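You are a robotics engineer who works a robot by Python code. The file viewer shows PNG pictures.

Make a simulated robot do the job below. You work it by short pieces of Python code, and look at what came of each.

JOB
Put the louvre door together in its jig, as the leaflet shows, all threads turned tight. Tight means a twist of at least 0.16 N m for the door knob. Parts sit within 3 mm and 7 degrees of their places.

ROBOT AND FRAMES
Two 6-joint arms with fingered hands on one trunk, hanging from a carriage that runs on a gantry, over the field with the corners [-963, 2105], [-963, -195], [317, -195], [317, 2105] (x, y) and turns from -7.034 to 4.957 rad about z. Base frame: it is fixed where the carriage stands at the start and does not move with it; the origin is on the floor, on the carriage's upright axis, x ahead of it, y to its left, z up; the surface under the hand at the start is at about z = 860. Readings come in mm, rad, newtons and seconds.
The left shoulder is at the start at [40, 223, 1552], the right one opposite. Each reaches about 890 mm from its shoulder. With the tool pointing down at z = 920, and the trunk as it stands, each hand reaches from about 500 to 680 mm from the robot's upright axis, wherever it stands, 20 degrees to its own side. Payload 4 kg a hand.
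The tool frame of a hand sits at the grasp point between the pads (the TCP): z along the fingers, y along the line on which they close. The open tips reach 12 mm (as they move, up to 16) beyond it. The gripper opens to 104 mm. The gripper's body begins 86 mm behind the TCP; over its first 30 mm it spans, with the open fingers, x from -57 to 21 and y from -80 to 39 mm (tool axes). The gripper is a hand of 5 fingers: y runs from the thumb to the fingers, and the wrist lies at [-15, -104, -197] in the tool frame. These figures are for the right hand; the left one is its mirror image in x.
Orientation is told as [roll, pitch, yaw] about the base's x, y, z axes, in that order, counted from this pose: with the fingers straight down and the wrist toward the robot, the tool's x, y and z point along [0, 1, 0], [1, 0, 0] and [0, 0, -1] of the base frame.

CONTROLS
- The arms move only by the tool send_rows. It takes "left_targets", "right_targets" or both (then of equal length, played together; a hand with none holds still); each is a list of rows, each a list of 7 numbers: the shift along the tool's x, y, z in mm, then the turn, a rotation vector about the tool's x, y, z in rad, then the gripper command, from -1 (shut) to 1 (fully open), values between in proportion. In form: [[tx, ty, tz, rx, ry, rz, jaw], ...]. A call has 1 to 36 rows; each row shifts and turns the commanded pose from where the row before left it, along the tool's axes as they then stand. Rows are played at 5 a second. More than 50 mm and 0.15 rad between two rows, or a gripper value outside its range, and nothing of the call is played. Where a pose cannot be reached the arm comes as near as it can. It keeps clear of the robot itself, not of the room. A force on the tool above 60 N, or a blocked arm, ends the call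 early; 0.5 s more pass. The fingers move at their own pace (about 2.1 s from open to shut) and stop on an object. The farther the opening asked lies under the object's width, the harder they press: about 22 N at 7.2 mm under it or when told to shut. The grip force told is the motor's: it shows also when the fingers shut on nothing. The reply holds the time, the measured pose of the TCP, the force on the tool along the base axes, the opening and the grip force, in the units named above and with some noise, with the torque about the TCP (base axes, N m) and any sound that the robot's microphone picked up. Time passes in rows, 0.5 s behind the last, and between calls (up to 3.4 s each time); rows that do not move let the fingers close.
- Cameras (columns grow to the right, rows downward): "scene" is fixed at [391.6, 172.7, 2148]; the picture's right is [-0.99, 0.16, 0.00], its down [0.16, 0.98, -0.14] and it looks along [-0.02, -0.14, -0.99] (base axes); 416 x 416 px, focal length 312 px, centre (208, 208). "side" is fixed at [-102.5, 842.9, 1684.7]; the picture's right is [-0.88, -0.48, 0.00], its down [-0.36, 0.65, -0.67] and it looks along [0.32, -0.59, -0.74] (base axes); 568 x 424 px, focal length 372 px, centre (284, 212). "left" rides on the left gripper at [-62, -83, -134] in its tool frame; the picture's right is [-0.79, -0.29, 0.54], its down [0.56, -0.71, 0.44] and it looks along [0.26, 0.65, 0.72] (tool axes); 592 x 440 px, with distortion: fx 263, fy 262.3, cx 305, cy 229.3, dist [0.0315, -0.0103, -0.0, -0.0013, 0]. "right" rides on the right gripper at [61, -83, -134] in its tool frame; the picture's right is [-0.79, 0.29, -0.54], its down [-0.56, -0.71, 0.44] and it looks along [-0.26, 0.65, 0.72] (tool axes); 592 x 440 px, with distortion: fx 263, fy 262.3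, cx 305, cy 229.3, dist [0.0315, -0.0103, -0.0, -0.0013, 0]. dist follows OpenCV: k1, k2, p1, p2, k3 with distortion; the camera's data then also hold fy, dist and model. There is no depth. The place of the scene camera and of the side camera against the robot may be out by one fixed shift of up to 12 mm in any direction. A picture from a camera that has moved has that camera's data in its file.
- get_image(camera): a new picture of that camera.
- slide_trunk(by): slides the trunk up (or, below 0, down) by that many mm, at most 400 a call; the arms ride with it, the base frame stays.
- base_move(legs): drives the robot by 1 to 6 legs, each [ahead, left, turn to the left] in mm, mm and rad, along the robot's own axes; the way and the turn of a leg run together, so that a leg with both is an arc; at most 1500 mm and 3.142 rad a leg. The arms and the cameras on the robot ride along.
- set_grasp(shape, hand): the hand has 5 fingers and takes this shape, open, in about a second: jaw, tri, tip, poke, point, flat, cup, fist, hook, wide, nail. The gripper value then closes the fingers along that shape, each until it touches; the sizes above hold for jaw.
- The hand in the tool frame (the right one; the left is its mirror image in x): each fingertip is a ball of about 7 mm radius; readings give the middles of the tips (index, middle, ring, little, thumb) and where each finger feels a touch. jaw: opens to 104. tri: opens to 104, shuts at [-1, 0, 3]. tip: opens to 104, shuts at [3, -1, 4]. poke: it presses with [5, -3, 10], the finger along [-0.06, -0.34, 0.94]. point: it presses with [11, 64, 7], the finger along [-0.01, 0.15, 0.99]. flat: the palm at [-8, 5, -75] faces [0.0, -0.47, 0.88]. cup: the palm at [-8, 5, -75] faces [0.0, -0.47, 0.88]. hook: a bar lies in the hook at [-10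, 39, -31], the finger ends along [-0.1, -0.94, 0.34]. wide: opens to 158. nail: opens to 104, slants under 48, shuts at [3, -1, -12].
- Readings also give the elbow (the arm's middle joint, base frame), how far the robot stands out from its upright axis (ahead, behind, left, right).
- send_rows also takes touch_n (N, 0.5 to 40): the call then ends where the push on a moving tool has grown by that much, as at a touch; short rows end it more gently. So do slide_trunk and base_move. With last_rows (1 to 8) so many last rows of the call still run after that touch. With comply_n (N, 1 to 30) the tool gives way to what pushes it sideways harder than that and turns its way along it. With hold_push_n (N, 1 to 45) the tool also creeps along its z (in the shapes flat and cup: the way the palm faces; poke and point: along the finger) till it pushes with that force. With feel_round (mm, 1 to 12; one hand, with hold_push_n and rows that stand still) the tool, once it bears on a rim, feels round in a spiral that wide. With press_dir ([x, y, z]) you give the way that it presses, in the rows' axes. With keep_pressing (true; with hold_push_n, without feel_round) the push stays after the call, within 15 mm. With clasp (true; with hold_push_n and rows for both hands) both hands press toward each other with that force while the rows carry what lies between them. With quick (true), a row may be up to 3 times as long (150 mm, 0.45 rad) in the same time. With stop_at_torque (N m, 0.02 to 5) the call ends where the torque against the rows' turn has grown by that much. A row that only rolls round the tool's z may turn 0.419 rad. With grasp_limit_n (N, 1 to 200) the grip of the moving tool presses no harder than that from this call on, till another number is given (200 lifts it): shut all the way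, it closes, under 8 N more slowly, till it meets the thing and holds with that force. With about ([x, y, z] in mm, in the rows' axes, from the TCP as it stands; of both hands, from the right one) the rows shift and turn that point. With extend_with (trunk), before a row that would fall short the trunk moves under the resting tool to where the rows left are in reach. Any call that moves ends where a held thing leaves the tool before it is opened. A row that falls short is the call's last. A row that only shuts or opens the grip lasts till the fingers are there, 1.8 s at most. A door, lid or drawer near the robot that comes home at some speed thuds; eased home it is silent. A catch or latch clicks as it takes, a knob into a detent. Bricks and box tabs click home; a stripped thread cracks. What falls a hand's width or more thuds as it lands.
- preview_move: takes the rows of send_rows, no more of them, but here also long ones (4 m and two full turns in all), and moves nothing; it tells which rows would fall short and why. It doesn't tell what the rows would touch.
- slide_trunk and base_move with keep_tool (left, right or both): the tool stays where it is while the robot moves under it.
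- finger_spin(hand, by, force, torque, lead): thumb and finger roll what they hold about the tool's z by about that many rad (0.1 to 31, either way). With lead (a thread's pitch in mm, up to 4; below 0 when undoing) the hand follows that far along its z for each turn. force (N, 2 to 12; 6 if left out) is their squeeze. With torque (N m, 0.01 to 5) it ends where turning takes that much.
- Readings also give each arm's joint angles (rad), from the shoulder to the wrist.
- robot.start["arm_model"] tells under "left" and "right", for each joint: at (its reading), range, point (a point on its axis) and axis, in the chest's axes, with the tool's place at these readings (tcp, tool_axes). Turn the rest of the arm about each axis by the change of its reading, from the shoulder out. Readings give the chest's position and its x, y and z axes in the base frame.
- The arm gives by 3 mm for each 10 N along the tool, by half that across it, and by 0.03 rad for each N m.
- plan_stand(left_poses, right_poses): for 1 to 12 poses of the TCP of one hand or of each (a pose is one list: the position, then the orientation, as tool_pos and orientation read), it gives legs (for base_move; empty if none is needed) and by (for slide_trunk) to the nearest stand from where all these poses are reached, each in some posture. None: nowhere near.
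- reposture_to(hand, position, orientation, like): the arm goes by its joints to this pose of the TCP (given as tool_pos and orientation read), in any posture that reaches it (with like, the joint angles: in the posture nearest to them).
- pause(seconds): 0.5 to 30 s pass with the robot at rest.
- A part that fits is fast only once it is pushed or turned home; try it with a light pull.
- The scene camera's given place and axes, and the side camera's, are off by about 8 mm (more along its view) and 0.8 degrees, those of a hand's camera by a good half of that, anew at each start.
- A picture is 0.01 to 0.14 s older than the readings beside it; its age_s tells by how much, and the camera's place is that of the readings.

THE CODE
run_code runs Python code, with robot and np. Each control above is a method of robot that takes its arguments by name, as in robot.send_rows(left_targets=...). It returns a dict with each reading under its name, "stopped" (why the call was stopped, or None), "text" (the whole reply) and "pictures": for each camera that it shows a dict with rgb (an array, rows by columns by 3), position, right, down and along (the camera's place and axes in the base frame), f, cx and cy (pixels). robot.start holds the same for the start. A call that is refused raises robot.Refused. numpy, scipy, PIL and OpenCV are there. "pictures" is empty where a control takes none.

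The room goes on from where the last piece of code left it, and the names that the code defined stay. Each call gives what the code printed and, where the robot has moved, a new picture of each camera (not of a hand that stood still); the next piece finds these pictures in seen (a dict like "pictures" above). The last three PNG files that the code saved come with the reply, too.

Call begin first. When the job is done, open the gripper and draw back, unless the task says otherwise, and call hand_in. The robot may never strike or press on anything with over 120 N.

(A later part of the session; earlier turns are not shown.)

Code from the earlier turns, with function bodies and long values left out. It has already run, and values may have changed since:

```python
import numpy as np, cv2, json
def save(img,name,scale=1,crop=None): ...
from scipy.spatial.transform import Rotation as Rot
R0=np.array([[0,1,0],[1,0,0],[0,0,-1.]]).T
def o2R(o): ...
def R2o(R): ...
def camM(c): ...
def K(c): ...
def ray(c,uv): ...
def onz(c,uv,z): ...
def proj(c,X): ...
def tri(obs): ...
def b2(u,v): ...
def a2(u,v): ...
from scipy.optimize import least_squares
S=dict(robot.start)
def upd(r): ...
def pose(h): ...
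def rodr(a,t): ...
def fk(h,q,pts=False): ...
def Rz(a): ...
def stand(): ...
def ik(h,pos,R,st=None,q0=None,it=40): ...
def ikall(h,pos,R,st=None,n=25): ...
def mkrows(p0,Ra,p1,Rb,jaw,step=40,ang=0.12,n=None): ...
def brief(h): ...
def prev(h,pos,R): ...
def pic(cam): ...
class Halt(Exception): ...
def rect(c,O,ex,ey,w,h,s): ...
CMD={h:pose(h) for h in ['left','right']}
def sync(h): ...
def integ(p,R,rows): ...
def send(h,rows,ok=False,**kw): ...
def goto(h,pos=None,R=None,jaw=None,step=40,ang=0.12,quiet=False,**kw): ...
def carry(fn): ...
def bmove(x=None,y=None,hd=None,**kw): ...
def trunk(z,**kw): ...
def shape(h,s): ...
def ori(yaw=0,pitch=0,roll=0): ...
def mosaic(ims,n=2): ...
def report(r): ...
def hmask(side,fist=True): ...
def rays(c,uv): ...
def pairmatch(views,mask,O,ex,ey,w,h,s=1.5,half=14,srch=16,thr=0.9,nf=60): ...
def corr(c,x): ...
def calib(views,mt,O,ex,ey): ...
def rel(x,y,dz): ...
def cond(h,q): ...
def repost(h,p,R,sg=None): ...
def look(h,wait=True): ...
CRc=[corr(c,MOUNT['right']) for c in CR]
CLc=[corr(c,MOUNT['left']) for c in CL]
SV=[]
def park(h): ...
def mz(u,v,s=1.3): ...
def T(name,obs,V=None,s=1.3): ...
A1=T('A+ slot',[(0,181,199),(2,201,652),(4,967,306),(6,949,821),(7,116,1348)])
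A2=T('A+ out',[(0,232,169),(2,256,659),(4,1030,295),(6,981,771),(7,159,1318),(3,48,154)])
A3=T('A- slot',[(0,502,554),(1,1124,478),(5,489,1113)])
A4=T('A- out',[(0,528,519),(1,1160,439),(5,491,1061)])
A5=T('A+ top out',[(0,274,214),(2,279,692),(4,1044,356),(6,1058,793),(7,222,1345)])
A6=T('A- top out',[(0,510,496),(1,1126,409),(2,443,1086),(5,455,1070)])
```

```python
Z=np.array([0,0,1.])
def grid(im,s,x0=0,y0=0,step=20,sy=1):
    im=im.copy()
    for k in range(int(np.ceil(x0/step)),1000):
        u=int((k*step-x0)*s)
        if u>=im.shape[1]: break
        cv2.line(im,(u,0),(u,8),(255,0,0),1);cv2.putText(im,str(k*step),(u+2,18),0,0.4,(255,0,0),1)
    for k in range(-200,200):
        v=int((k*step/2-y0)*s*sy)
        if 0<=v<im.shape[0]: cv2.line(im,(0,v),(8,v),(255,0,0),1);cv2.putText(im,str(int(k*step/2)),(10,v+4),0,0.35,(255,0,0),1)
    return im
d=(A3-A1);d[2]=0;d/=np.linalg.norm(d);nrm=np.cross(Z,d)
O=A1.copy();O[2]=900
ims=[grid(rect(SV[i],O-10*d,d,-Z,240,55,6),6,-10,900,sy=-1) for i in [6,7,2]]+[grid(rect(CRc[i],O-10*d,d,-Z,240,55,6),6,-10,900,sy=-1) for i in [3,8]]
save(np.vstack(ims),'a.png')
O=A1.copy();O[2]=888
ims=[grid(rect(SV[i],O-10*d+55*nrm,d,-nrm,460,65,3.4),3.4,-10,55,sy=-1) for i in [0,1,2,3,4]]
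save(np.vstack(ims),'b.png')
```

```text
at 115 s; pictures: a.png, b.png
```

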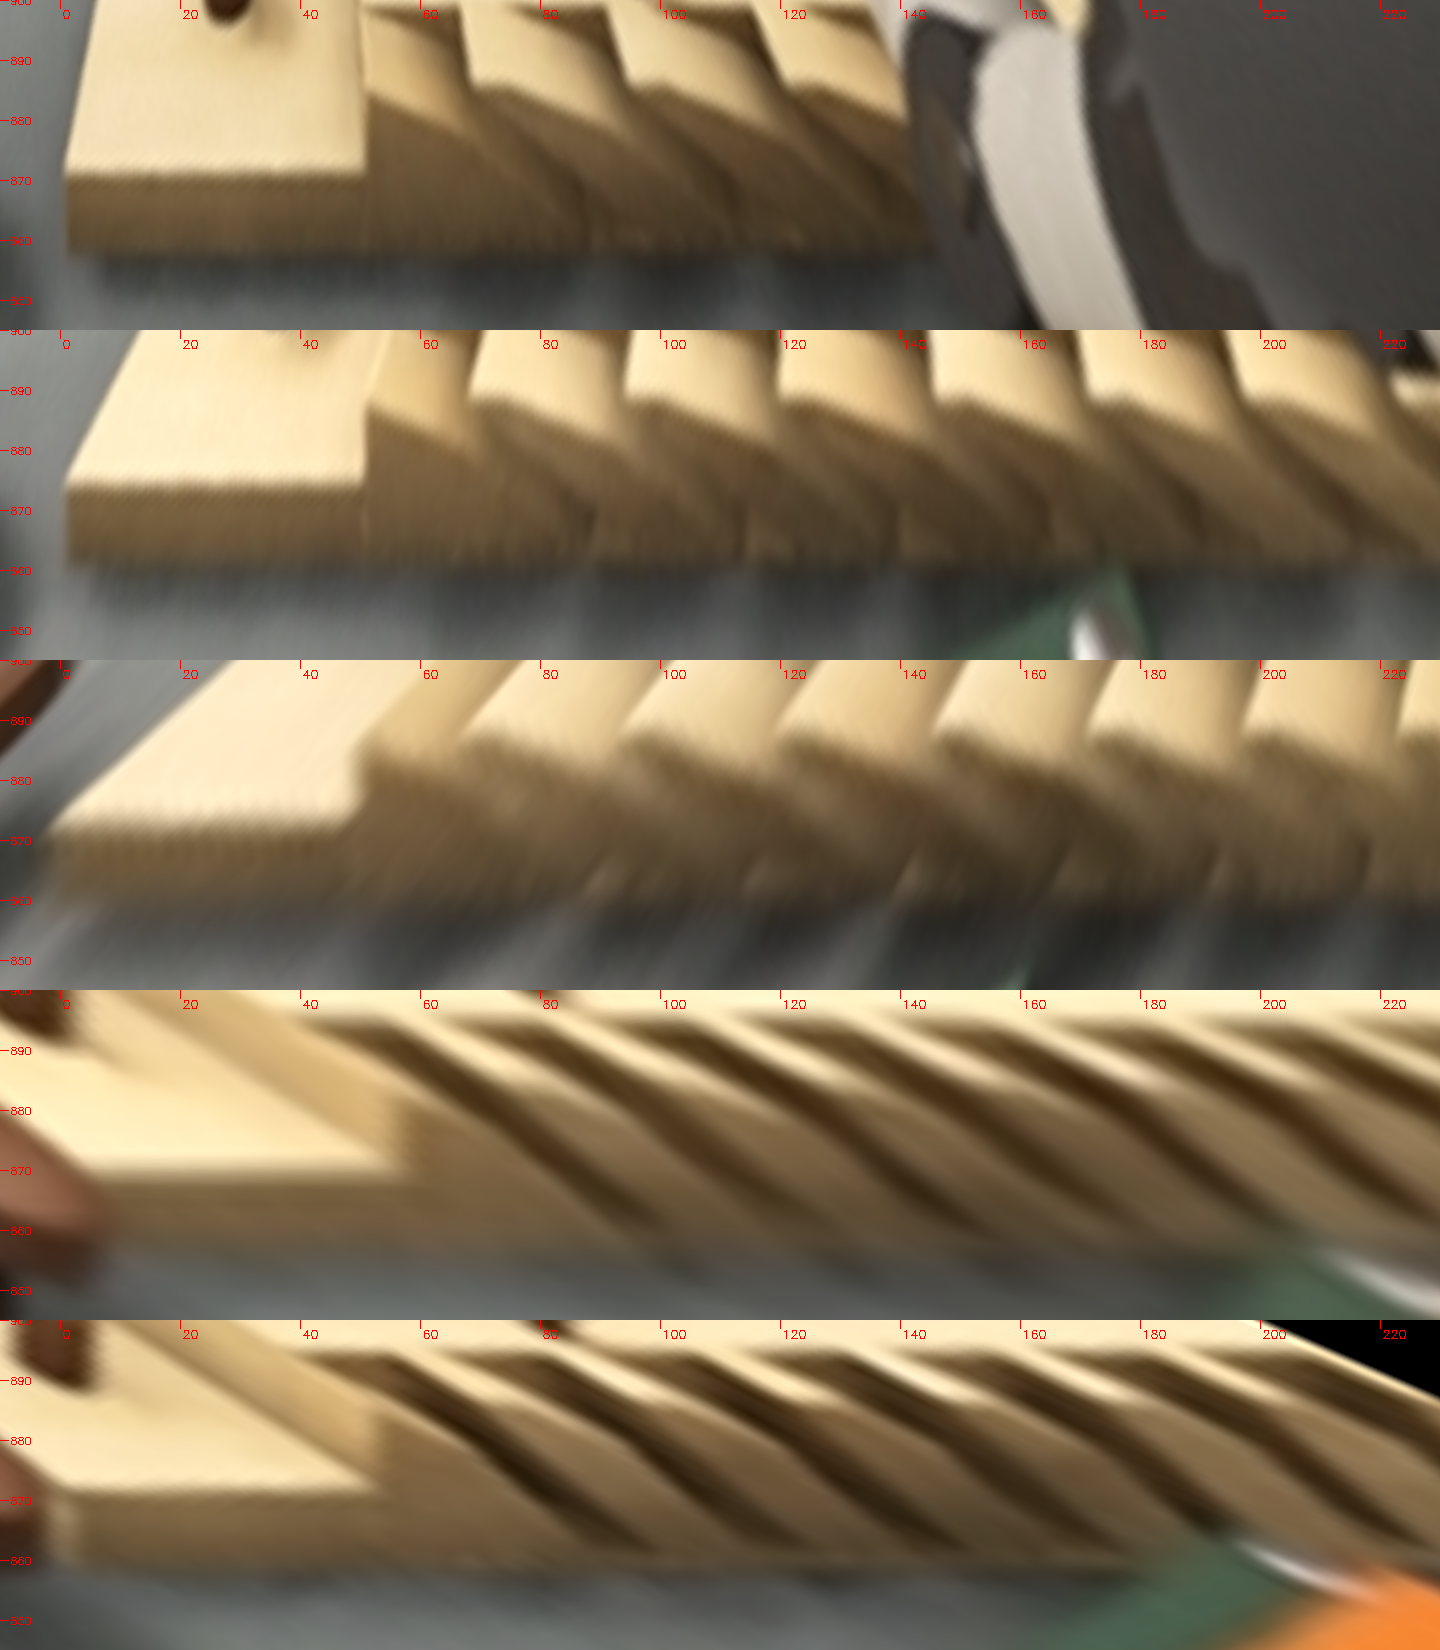

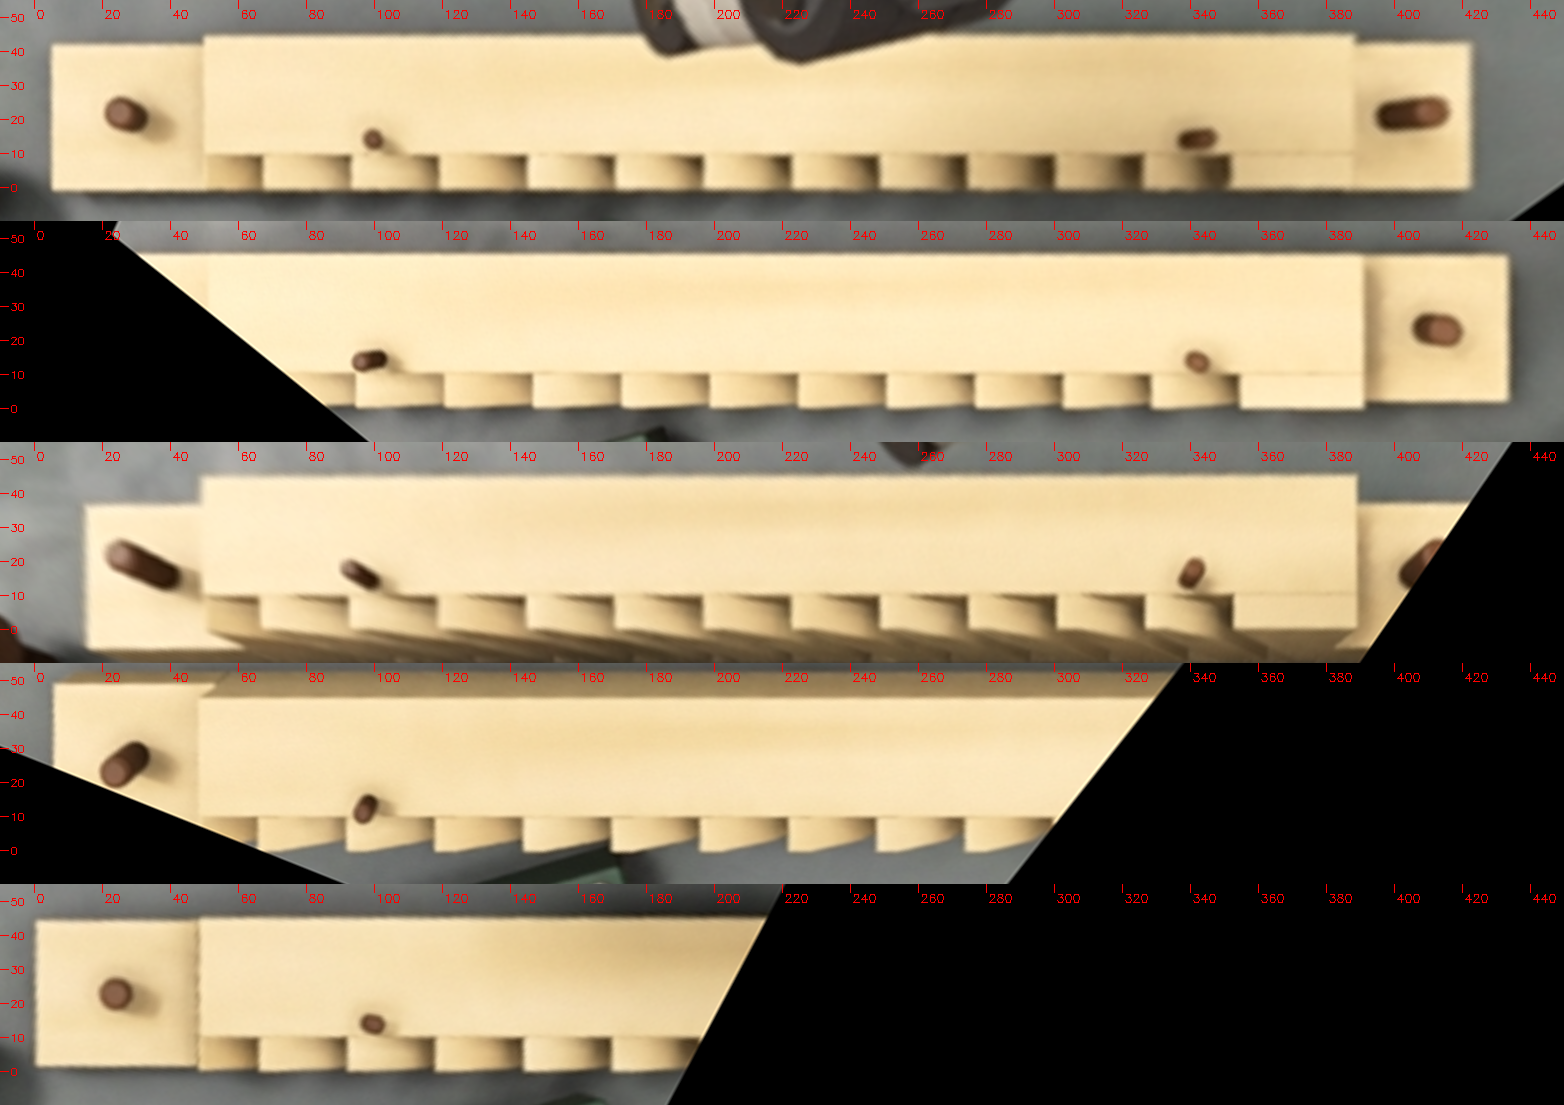

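```python
qn=np.array([-0.08,0.21,0,1.54,0.22,-0.81,-0.01])
def yawrange(h,p,pitch=0,q0=qn):
    q,e,m=ik(h,p,ori(0,pitch),(0,0,0,0),q0)
    if e>1e-3: return None
    out=[]
    for sg in(-1,1):
        qq=q.copy();y=0
        while abs(y)<4:
            q2,e,m=ik(h,p,ori(y+sg*0.1,pitch),(0,0,0,0),qq,15)
            if e>2e-3 or m<0.03 or np.abs(q2-qq).max()>0.6: break
            qq=q2;y+=sg*0.1
        out.append(round(y,1))
    return out
for pitch in (0,0.78):
  for dz in (-500,-600,-680):
    print('pitch',pitch,'dz',dz)
    for x in (250,350,450,550):
        print('  x',x,[(y,yawrange('right',(x,y,dz),pitch)) for y in (-150,-250,-350,-450,-550)])
```

```text
pitch 0 dz -500
  x 250 [(-150, None), (-250, [-0.4, 2.0]), (-350, [-2.1, 2.3]), (-450, None), (-550, None)]
  x 350 [(-150, None), (-250, [-0.7, 1.9]), (-350, [-2.1, 2.0]), (-450, [-2.1, 2.1]), (-550, [-2.3, 2.0])]
  x 450 [(-150, None), (-250, [-2.2, 1.9]), (-350, [-2.2, 1.9]), (-450, [-2.4, 2.0]), (-550, [-2.9, 1.4])]
  x 550 [(-150, [-0.3, 2.2]), (-250, [-2.4, 2.1]), (-350, [-2.4, 1.7]), (-450, [-2.2, 1.2]), (-550, [-1.9, 0.6])]
pitch 0 dz -600
  x 250 [(-150, None), (-250, [-2.6, 2.3]), (-350, [-2.6, 2.4]), (-450, [-2.7, 2.6]), (-550, [-3.2, 2.6])]
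  x 350 [(-150, [0, 2.4]), (-250, [-2.7, 2.3]), (-350, [-2.7, 2.4]), (-450, [-3.1, 2.7]), (-550, [-3.2, 1.4])]
  x 450 [(-150, [-0.4, 3.1]), (-250, [-2.8, 3.0]), (-350, [-3.0, 2.2]), (-450, [-2.6, 1.4]), (-550, [-2.2, 0.7])]
  x 550 [(-150, [-1.4, 1.5]), (-250, [-1.7, 1.4]), (-350, [-1.7, 1.1]), (-450, [-1.6, 0.6]), (-550, [-0.1, 0])]
pitch 0 dz -680
  x 250 [(-150, [-0.6, 3.0]), (-250, [-2.8, 2.9]), (-350, [-2.9, 2.9]), (-450, [-3.1, 2.7]), (-550, [-3.2, 1.1])]
  x 350 [(-150, [-0.9, 3.1]), (-250, [-2.8, 3.0]), (-350, [-2.9, 2.8]), (-450, [-2.8, 1.5]), (-550, [-2.3, 0.6])]
  x 450 [(-150, [-1.6, 1.8]), (-250, [-1.9, 1.7]), (-350, [-2.0, 1.3]), (-450, [-1.8, 0.7]), (-550, [-1.4, 0])]
  x 550 [(-150, [-0.7, 0.9]), (-250, [-0.9, 0.7]), (-350, [-1.0, 0.4]), (-450, None), (-550, None)]
pitch 0.78 dz -500
  x 250 [(-150, None), (-250, [0, 0]), (-350, [-2.5, 3.2]), (-450, [-1.5, 3.3]), (-550, [-1.5, 2.3])]
  x 350 [(-150, [-2.0, 0.1]), (-250, [-0.2, 2.8]), (-350, [-2.7, 3.0]), (-450, [-2.6, 3.2]), (-550, [-2.7, 3.2])]
  x 450 [(-150, [-2.5, 0.8]), (-250, [-3.0, 2.9]), (-350, [-2.9, 3.0]), (-450, [-2.8, 3.0]), (-550, [-3.0, 2.9])]
  x 550 [(-150, [-2.9, 1.8]), (-250, [-2.9, 2.9]), (-350, [-2.9, 2.9]), (-450, None), (-550, None)]
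pitch 0.78 dz -600
  x 250 [(-150, [-2.3, 0.1]), (-250, [-3.0, 2.8]), (-350, [-2.8, 3.0]), (-450, [-2.8, 3.1]), (-550, [-2.9, 3.0])]
  x 350 [(-150, [-2.6, 0.7]), (-250, [-3.0, 2.9]), (-350, [-2.9, 3.0]), (-450, [-2.9, 3.0]), (-550, [-3.0, 2.9])]
  x 450 [(-150, [-2.9, 1.5]), (-250, [-2.9, 2.9]), (-350, [-2.9, 2.9]), (-450, [-3.0, 2.9]), (-550, None)]
  x 550 [(-150, None), (-250, None), (-350, None), (-450, None), (-550, None)]
pitch 0.78 dz -680
  x 250 [(-150, [-2.9, 0.7]), (-250, [-2.9, 2.9]), (-350, [-2.9, 2.9]), (-450, [-3.0, 2.9]), (-550, [-3.1, 2.8])]
  x 350 [(-150, [-2.9, 1.4]), (-250, [-2.9, 3.0]), (-350, [-2.9, 2.9]), (-450, [-3.0, 2.9]), (-550, None)]
  x 450 [(-150, None), (-250, None), (-350, None), (-450, None), (-550, None)]
  x 550 [(-150, None), (-250, None), (-350, None), (-450, None), (-550, None)]
at 115 s; pictures: none, as the robot has not moved
```

```python
from scipy.ndimage import map_coordinates,gaussian_filter1d
def chan(c,kind):
    key='_'+kind
    if key not in c:
        a=np.asarray(c['rgb']).astype(np.float32)
        c[key]={'lum':a.mean(2),'red':a[...,0],'rb':a[...,0]-a[...,2],'rg':a[...,0]-a[...,1]}[kind]
    return c[key]
def fproj(c,X,dv=None):
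    M=c.get('_M')
    if M is None: M=c['_M']=camM(c)
    Y=(np.asarray(X)-c['position']-(0 if dv is None else dv))@M
    x=Y[...,0]/Y[...,2];y=Y[...,1]/Y[...,2];r2=x*x+y*y;d=c.get('dist',np.zeros(5))
    rad=1+d[0]*r2+d[1]*r2*r2
    u=c['f']*(x*rad+d[3]*(r2+2*x*x))+c['cx'];v=c.get('fy',c['f'])*(y*rad+2*d[3]*x*y)+c['cy']
    u=np.where((Y[...,2]<=5)|(r2>3),-100,u)
    return np.stack([u,v],-1)
MASK={(s,f):hmask(s,f) for s in('left','right') for f in(True,False)}
for c in CRc: c['hand']='right'
for c in CLc: c['hand']='left'
def vmask(c): return c['mask'] if 'mask' in c else MASK[(c['hand'],c.get('fist',True))]
def samp(segs,sp=8):
    P=[];Tn=[];N=[]
    for a,b,n,*k in segs:
        a=np.array(a,float);b=np.array(b,float);L=np.linalg.norm(b-a);m=k[0] if k else max(2,int(L/sp))
        for t in (np.arange(m)+.5)/m: P.append(a+t*(b-a));Tn.append((b-a)/L);N.append(n)
    return np.array(P),np.array(Tn),np.array(N,float)
def efit(views,model,x0,sig,kind='lum',ranges=(8,4,2.5),gmin=10,vs=0.7,verbose=True):
    # model(x)-> points, tangents, inward normals (world)
    x0=np.array(x0,float);sig=np.array(sig,float);nx=len(x0);nv=len(views);z=np.r_[x0,0,np.zeros(3*nv)]
    for rg in ranges:
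        Pm,Tm,Nm=model(z[:nx]);obs=[]
        for k,c in enumerate(views):
            dv=z[nx+1+3*k:nx+4+3*k];uv=fproj(c,Pm,dv);t=fproj(c,Pm+Tm,dv)-uv;t/=np.linalg.norm(t,axis=1)[:,None]+1e-9
            n=np.c_[-t[:,1],t[:,0]];n*=np.sign(((fproj(c,Pm+Nm,dv)-uv)*n).sum(1))[:,None]
            ss=np.arange(-rg-1,rg+1.01,0.25);G=uv[:,None]+ss[None,:,None]*n[:,None]
            okm=map_coordinates(vmask(c),[G[...,1],G[...,0]],order=0,cval=0).min(1)>0
            pr=sum(map_coordinates(chan(c,kind),[G[...,1]+o*t[:,1:2],G[...,0]+o*t[:,0:1]],order=1,mode='nearest') for o in(-1,0,1))/3
            g=gaussian_filter1d(pr,2.5,axis=1,order=1,mode='nearest')*4
            j=g[:,4:-4].argmax(1)+4;ii=np.arange(len(j));a,b,cc=g[ii,j-1],g[ii,j],g[ii,j+1]
            ok=okm&(b>gmin)&(b>=a)&(b>=cc);s=ss[j]+0.25*0.5*(a-cc)/(a-2*b+cc-1e-9)
            obs.append((np.where(ok)[0],(uv+s[:,None]*n)[ok],n[ok]))
        def res(z):
            Pm=model(z[:nx])[0]
            e=[(((fproj(c,Pm[o[0]],z[nx+1+3*k:nx+4+3*k])-o[1])*o[2]).sum(1)-z[nx])/0.4 for k,(c,o) in enumerate(zip(views,obs))]
            return np.concatenate(e)
        def full(z):
            e=res(z);e=np.sign(e)*np.sqrt(np.log1p(e*e))
            return np.r_[e,(z[:nx]-x0)/sig,z[nx]/0.2,z[nx+1:]/vs]
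        r=least_squares(full,z,x_scale=np.r_[np.minimum(sig,1),0.3,np.ones(3*nv)],max_nfev=25);z=r.x
    e=res(z)*0.4;sdv=np.sqrt(np.diag(np.linalg.inv(r.jac.T@r.jac)))[:nx]
    if verbose: print('fit',np.round(z[:nx],4).tolist(),'\n  sd',np.round(sdv,3).tolist(),'n',[len(o[0]) for o in obs],'med %.2f bias %.2f'%(np.median(np.abs(e)),z[nx]))
    efit.dv=z[nx+1:].reshape(nv,3);efit.obs=obs;efit.e=e;efit.sd=sdv
    return z[:nx]
def place(P,Tn,N,p,R): return P@R.T+p,Tn@R.T,N@R.T
def rectsegs(x0,x1,y0,y1,z,sg=1,m=3,n=(20,20)):
    return [((x0,y0+m,z),(x0,y1-m,z),(sg,0,0),n[1]),((x1,y0+m,z),(x1,y1-m,z),(-sg,0,0),n[1]),((x0+m,y0,z),(x1-m,y0,z),(0,sg,0),n[0]),((x0+m,y1,z),(x1-m,y1,z),(0,-sg,0),n[0])]
def overlay(c,Pts,s=2,crop=None,col=(255,0,0),dv=None):
    im=cv2.resize(np.asarray(c['rgb']).astype(np.uint8),None,fx=s,fy=s,interpolation=cv2.INTER_CUBIC)
    for u,v in fproj(c,Pts,dv):
        if u>-50: cv2.circle(im,(int(round((u+.5)*s-.5)),int(round((v+.5)*s-.5))),1,col,-1)
    if crop: im=im[int(crop[1]*s):int(crop[3]*s),int(crop[0]*s):int(crop[2]*s)]
    return im
def jigm(x):
    cx,cy,z,th,W,L,t=x
    return place(*samp(rectsegs(-W/2,W/2,-L/2,L/2,0,-1,5,(14,20))+rectsegs(-W/2-t,W/2+t,-L/2-t,L/2+t,0,1,5,(14,20))),np.array([cx,cy,z]),Rz(th))
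JV=CRc+CLc[4:]+[SV[0],SV[2],SV[6],SV[7]]
xj=efit(JV,jigm,[269,56,882,0,296,442,15],[10,10,5,.02,10,10,3],'red',ranges=(9,6,4,2.5))
print(efit.dv)
save(mosaic([overlay(JV[i],jigm(xj)[0],1.5) for i in (0,3,8,len(JV)-1)]),'a.png')
```

```text
fit [272.2739, 54.5337, 885.4713, -0.0011, 292.7093, 441.2556, 13.5122] 
  sd [0.223, 0.23, 0.319, 0.0, 0.352, 0.39, 0.116] n [40, 25, 43, 78, 38, 29, 10, 14, 69, 19, 33, 45, 36, 30, 27, 24, 26] med 0.11 bias 0.30
[[-0.61  0.48 -0.01]
 [-0.06  0.22  0.16]
 [ 0.21 -1.74 -0.19]
 [ 1.23  0.05  0.24]
 [ 0.84 -0.18  0.59]
 [ 0.48  0.13  0.43]
 [-0.   -0.98  0.55]
 [-0.05 -0.11  0.01]
 [-0.11 -0.01  0.16]
 [ 0.    0.39 -0.11]
 [ 1.12  0.56 -1.5 ]
 [ 0.11  1.5   0.09]
 [ 0.46  0.04  0.24]
 [-1.03 -0.48  0.06]
 [-1.33 -0.42 -0.26]
 [ 0.1   0.3   0.12]
 [-1.35  0.26 -0.66]]
at 115 s; pictures: a.png
```

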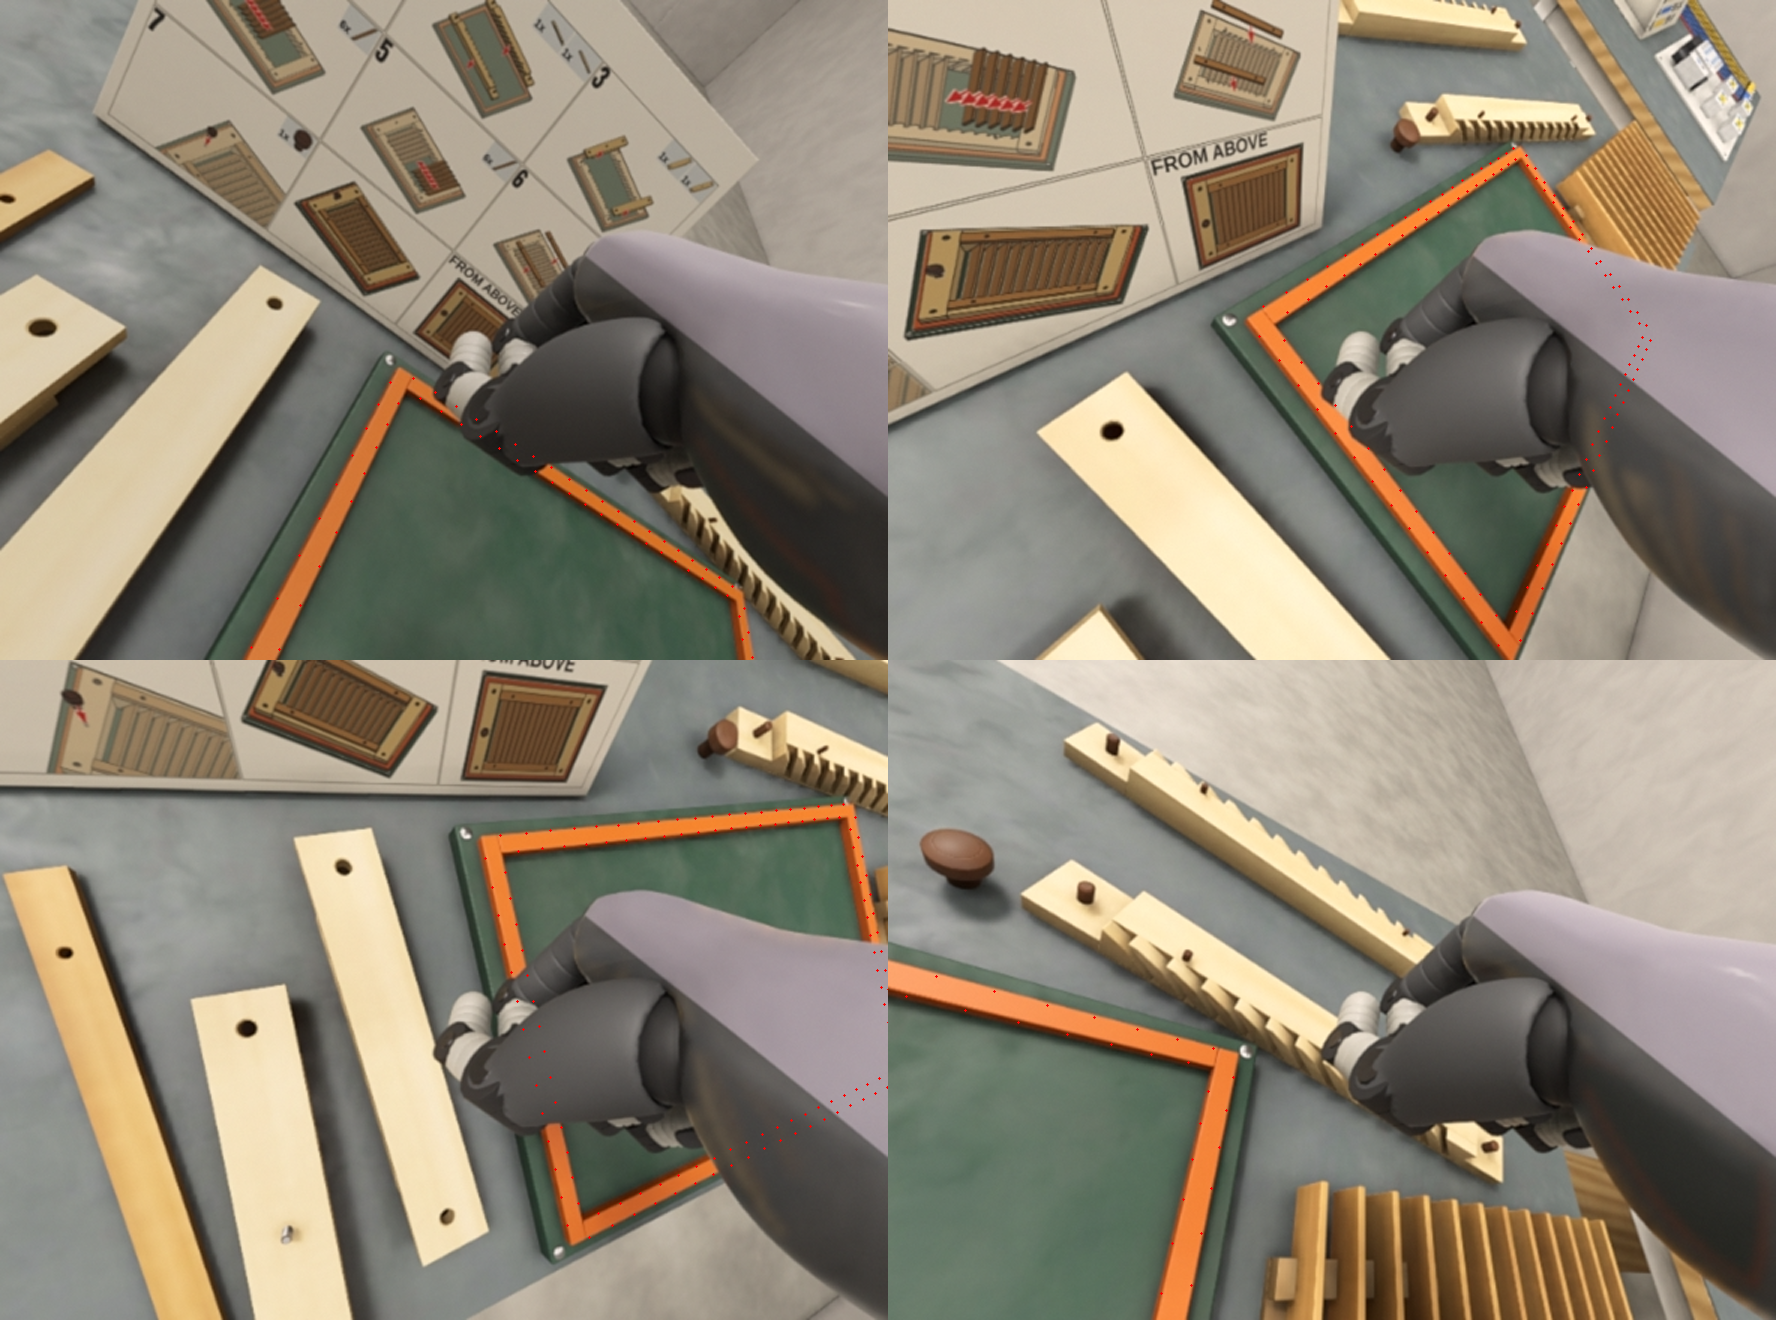

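```python
def stilesegs(sx,L=440,W=45,h=15,sh=170,se=1):
    # sx: side of the slots (+1/-1 in x); se: end (+1/-1 in y) that has the solid block
    s=[((-sx*W/2,-sh+3,0),(-sx*W/2,sh-3,0),(sx,0,0),24)]
    s+=[((sx*W/2,se*(sh-3),0),(sx*W/2,se*(sh-30),0),(-sx,0,0),4)]
    for e in(1,-1):
        s+=[((-W/2+3,e*L/2,-h),(W/2-3,e*L/2,-h),(0,-e,0),6)]
        for k in(1,-1): s+=[((k*W/2,e*(L/2-3),-h),(k*W/2,e*(L/2-30),-h),(-k,0,0),5)]
    return s
def stA(x): return place(*samp(stilesegs(-1,x[4],x[5],x[6],se=-1)),np.array(x[:3]),Rz(x[3]))
def stB(x): return place(*samp(stilesegs(1,x[4],x[5],x[6],se=-1)),np.array(x[:3]),Rz(x[3]))
xa=efit(SV,stA,[464.5,-248.7,888,-0.288,440,45,15],[5,5,5,.02,3,2,2]);print(efit.dv)
xb=efit(SV,stB,[636,-218,888,-0.23,440,45,15],[10,10,5,.05,1,.5,.5],ranges=(12,8,4,2.5));print(efit.dv)
save(mosaic([overlay(SV[i],np.r_[stA(xa)[0],stB(xb)[0]],1.5) for i in (0,1,3,5)]),'a.png')
```

```text
fit [465.18, -247.4273, 887.7295, -0.2879, 439.9737, 44.9763, 14.744] 
  sd [0.269, 0.312, 0.547, 0.0, 0.846, 0.322, 0.168] n [51, 45, 42, 28, 28, 42, 22, 33] med 0.08 bias 0.15
[[ 0.33 -0.12  0.71]
 [ 0.18  1.04 -0.97]
 [-0.12 -0.56 -0.3 ]
 [-0.1  -1.1  -0.65]
 [-0.25 -0.65  0.29]
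 [-0.33 -0.2   0.53]
 [ 0.94  1.03  0.56]
 [-0.65  0.54 -0.16]]
fit [640.852, -217.8577, 887.8273, -0.2137, 439.509, 44.9008, 14.6581] 
  sd [0.412, 0.398, 0.513, 0.0, 0.765, 0.283, 0.16] n [27, 21, 30, 58, 32, 17, 31, 34] med 0.05 bias 0.19
[[ 0.52  0.15  0.49]
 [-0.31  0.07 -0.07]
 [ 0.28 -0.54 -0.26]
 [-0.03 -0.91 -0.25]
 [ 0.11 -0.15  0.11]
 [-0.5   0.11 -0.09]
 [ 0.42  0.8   0.65]
 [-0.51  0.47 -0.58]]
at 115 s; pictures: a.png
```

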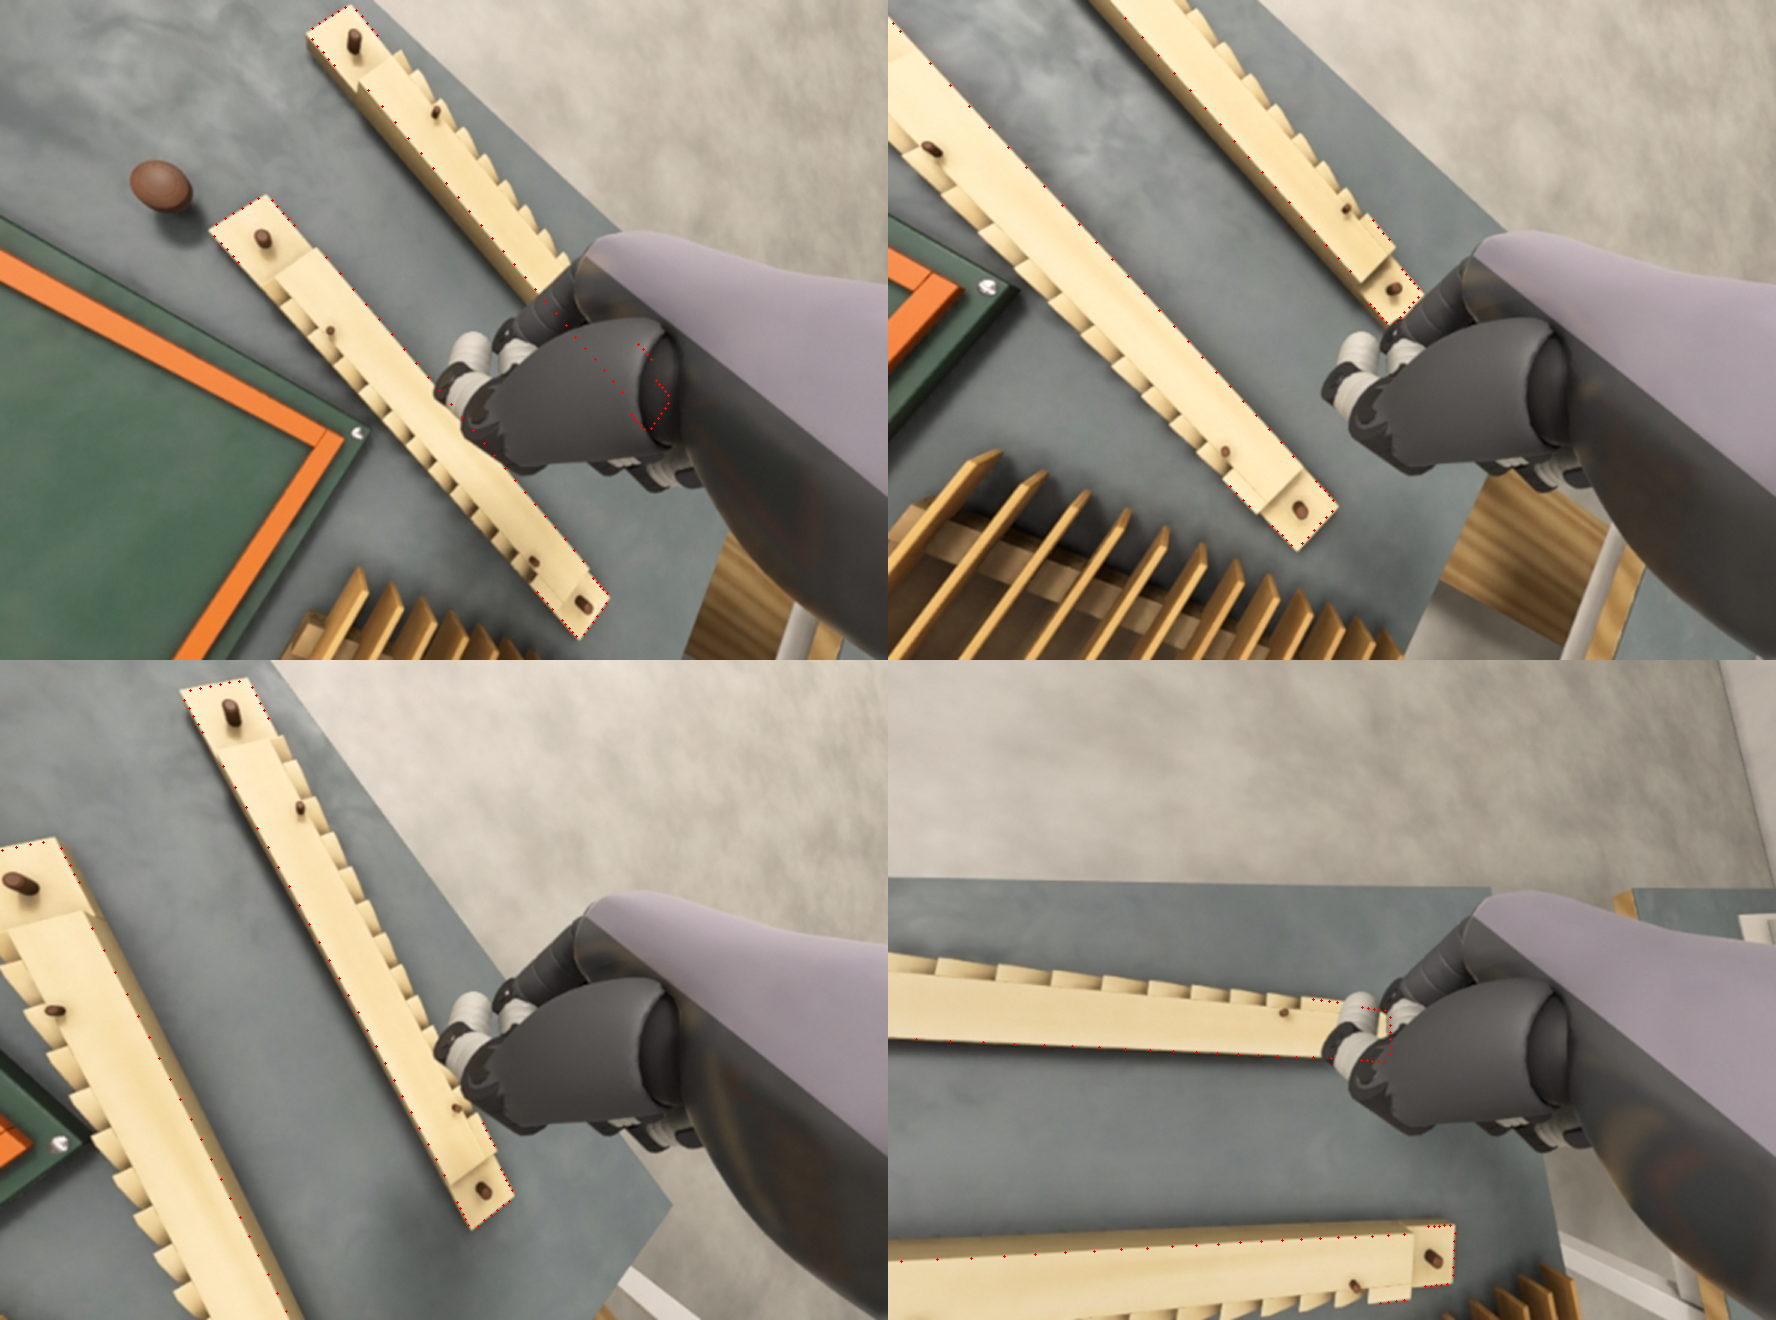

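```python
def jw(w): return float(np.clip(2*w/104-1,-1,1))
def standfor(p,hd,rx,ry):
    b=np.array(p[:2])-Rz(hd)[:2,:2]@np.array([rx,ry]);return b[0],b[1],hd
def chk(h,poses,st,q0=None):
    q=np.array(S[h+'_joint angles'] if q0 is None else q0)
    for p,R in poses:
        q,e,m=ik(h,p,R,st,q);print('  ',q,'err %.3f marg %.2f cond %.2f'%(e,m,cond(h,q)))
    return q
goto('right',rel(400,-330,-560),R0)
shape('right','jaw')
trunk(1610)
b=standfor(xa,0.62,370,-320);print(b)
chk('right',[((xa[0],xa[1],1000),ori(y)) for y in np.linspace(0.6,2.853,6)],(*b,1610))
bmove(*b)
goto('right',(xa[0],xa[1],1000),ori(1.7),jaw=jw(68))
goto('right',(xa[0],xa[1],1000),ori(xa[3]+np.pi))
c=look('right');c['fist']=False
print(S['right_fingertips'])
save(overlay(c,stA(xa)[0]),'a.png')
```

```text
right pos [ 241.9 -193.8 1020.4] ori [-0.013, -0.015, -0.002] F [ 0.5 -0.6 -1.6] T [-0.02  0.03 -0.01] w 0.1 g 0.0 stop: None
chest [-153.2, 136.1, 1608.4]
(np.float64(-21.886299674224688), np.float64(-201.9691992449978), 0.62)
   [-0.31  0.14  0.    1.72  0.1  -0.76  0.06] err 0.000 marg 0.55 cond -0.40
   [-0.28  0.29  0.    1.72  0.59 -0.85 -0.52] err 0.000 marg 0.69 cond -0.37
   [-0.18  0.39  0.    1.64  0.93 -1.07 -1.02] err 0.000 marg 0.79 cond -0.38
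   [-0.03  0.39  0.    1.5   1.04 -1.37 -1.46] err 0.000 marg 0.64 cond -0.39
   [ 0.13  0.33  0.    1.34  0.95 -1.67 -1.86] err 0.000 marg 0.34 cond -0.35
   [ 0.26  0.24  0.    1.18  0.71 -1.88 -2.28] err 0.000 marg 0.12 cond -0.30
base [-14.8, -195.3, 0.621]
right pos [ 462.5 -245.7  997.2] ori [-0.027, 0.002, 1.698] F [-0.6 -0.8  0.2] T [-0.01  0.   -0.02] w 71.2 g 0.1 stop: None
right pos [ 462.  -245.2  997.8] ori [0.0, 0.018, 2.851] F [ 0.1 -0.1 -0.3] T [0.02 0.   0.  ] w 71.3 g 0.0 stop: None
[[9.0, 40.8, 3.8], [-10.6, 40.8, 3.7], [-30.2, 41.7, 0.2], [-51.6, 40.8, -12.7], [-0.7, -42.2, 3.9]]
at 127 s; pictures: scene, right, left, side, a.png
```

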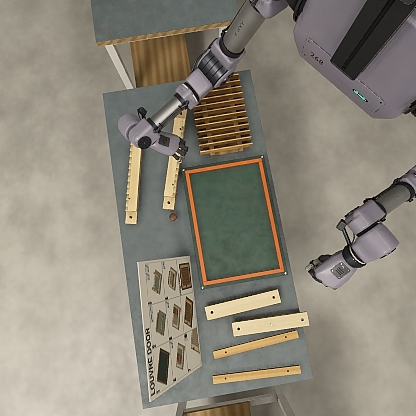

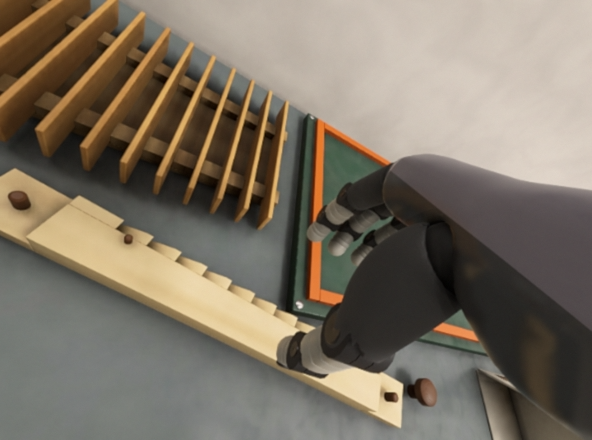

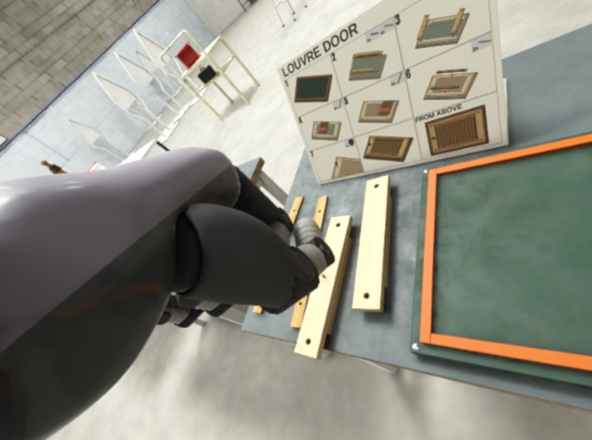

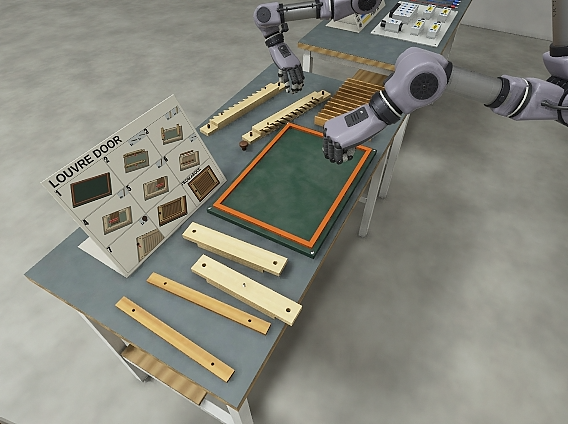

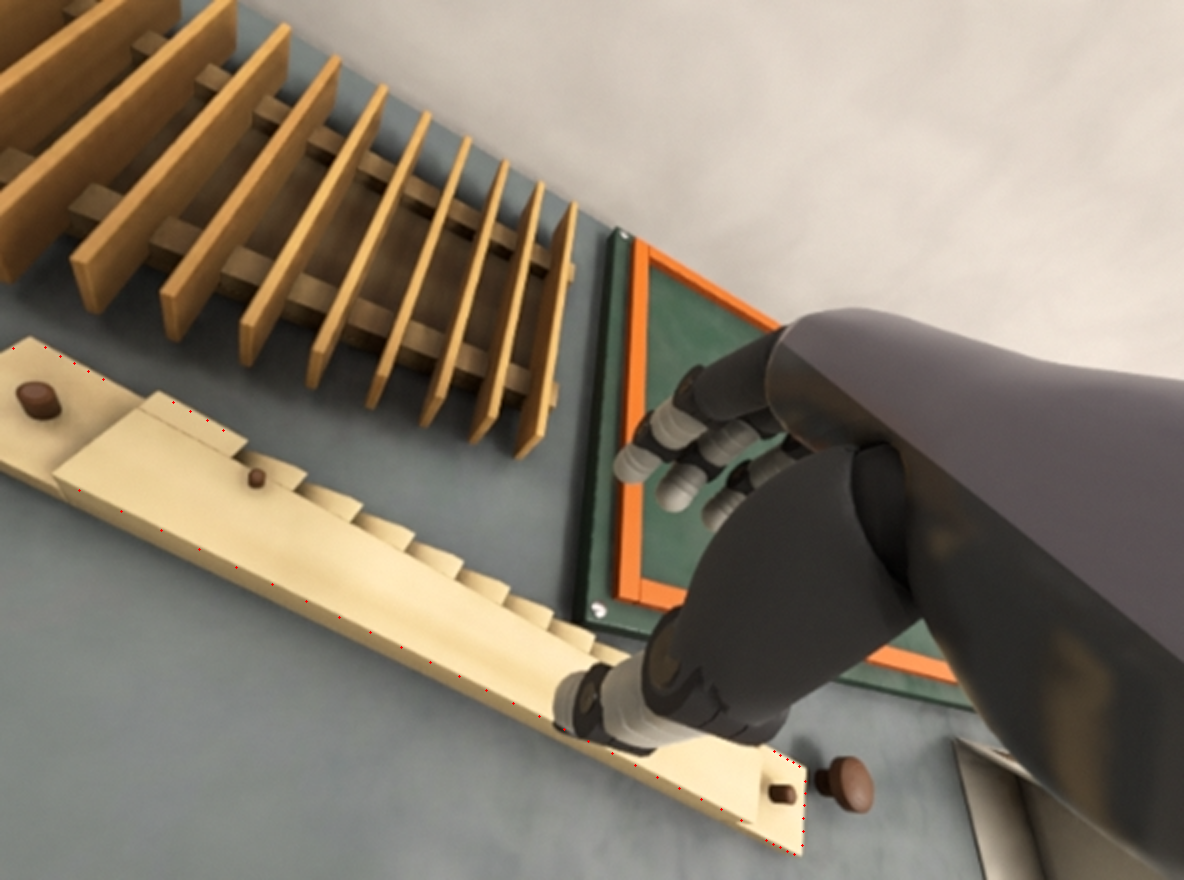

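```python
def rerr(Ra,Rb): return Rot.from_matrix(Rb@Ra.T).as_rotvec()
def fine(h,pos,R,tol=0.7,atol=0.005,n=4,**kw):
    pos=np.array(pos,float)
    goto(h,pos,R,quiet=True,**kw)
    for i in range(n):
        p,Rm=pose(h)
        if np.abs(p-pos).max()<tol and np.abs(rerr(Rm,R)).max()<atol: break
        g=1.0 if i==0 else 0.6
        CMD[h]=(pos+g*(p-pos),Rot.from_rotvec(-g*rerr(Rm,R)).as_matrix()@R)
        goto(h,pos,R,quiet=True)
    brief(h)
SV2=[c]
sync('right')
for p,y,pt,ro in [((465,-200,1000),2.85,0.4,0),((465,-247,1000),2.2,0.3,0),((420,-230,1000),1.6,0.3,0),((440,-180,1000),1.0,0.3,0),((465,-247,980),2.5,0.0,0),((400,-200,1000),2.3,0.5,0)]:
    try:
        goto('right',p,ori(y,pt,ro));c=look('right');c['fist']=False;SV2.append(c)
    except Halt as e: print('skip',p)
save(mosaic([overlay(c,np.r_[stA(xa)[0],stB(xb)[0],jigm(xj)[0]],1.4) for c in SV2[1:]]),'a.png')
```

```text
right pos [ 467.1 -201.1 1001. ] ori [-0.004, 0.401, 2.846] F [-0.6 -0.1  0. ] T [0.01 0.   0.  ] w 71.3 g 0.1 stop: None
right pos [ 467.3 -247.2 1000.4] ori [-0.006, 0.298, 2.2] F [-0.3 -0.3 -0.3] T [ 0.04 -0.01  0.  ] w 71.3 g 0.2 stop: None
right pos [ 421.3 -230.9 1000.3] ori [-0.006, 0.293, 1.598] F [ 0.  -0.1 -0.9] T [ 0.    0.   -0.01] w 71.3 g 0.0 stop: None
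right pos [ 442.1 -180.9  999.3] ori [-0.003, 0.293, 1.001] F [0.3 1.2 0.3] T [ 0.01 -0.02 -0.03] w 71.3 g 0.0 stop: None
right pos [ 466.9 -247.3  980.6] ori [-0.006, 0.0, 2.507] F [-0.5 -0.1  0.7] T [-0.01  0.03 -0.03] w 71.3 g 0.0 stop: None
right pos [ 402.7 -202.2 1002. ] ori [-0.004, 0.502, 2.299] F [-0.2  0.4  0.3] T [0.   0.   0.01] w 71.3 g 0.1 stop: None
at 141 s; pictures: scene, right, side, a.png
```

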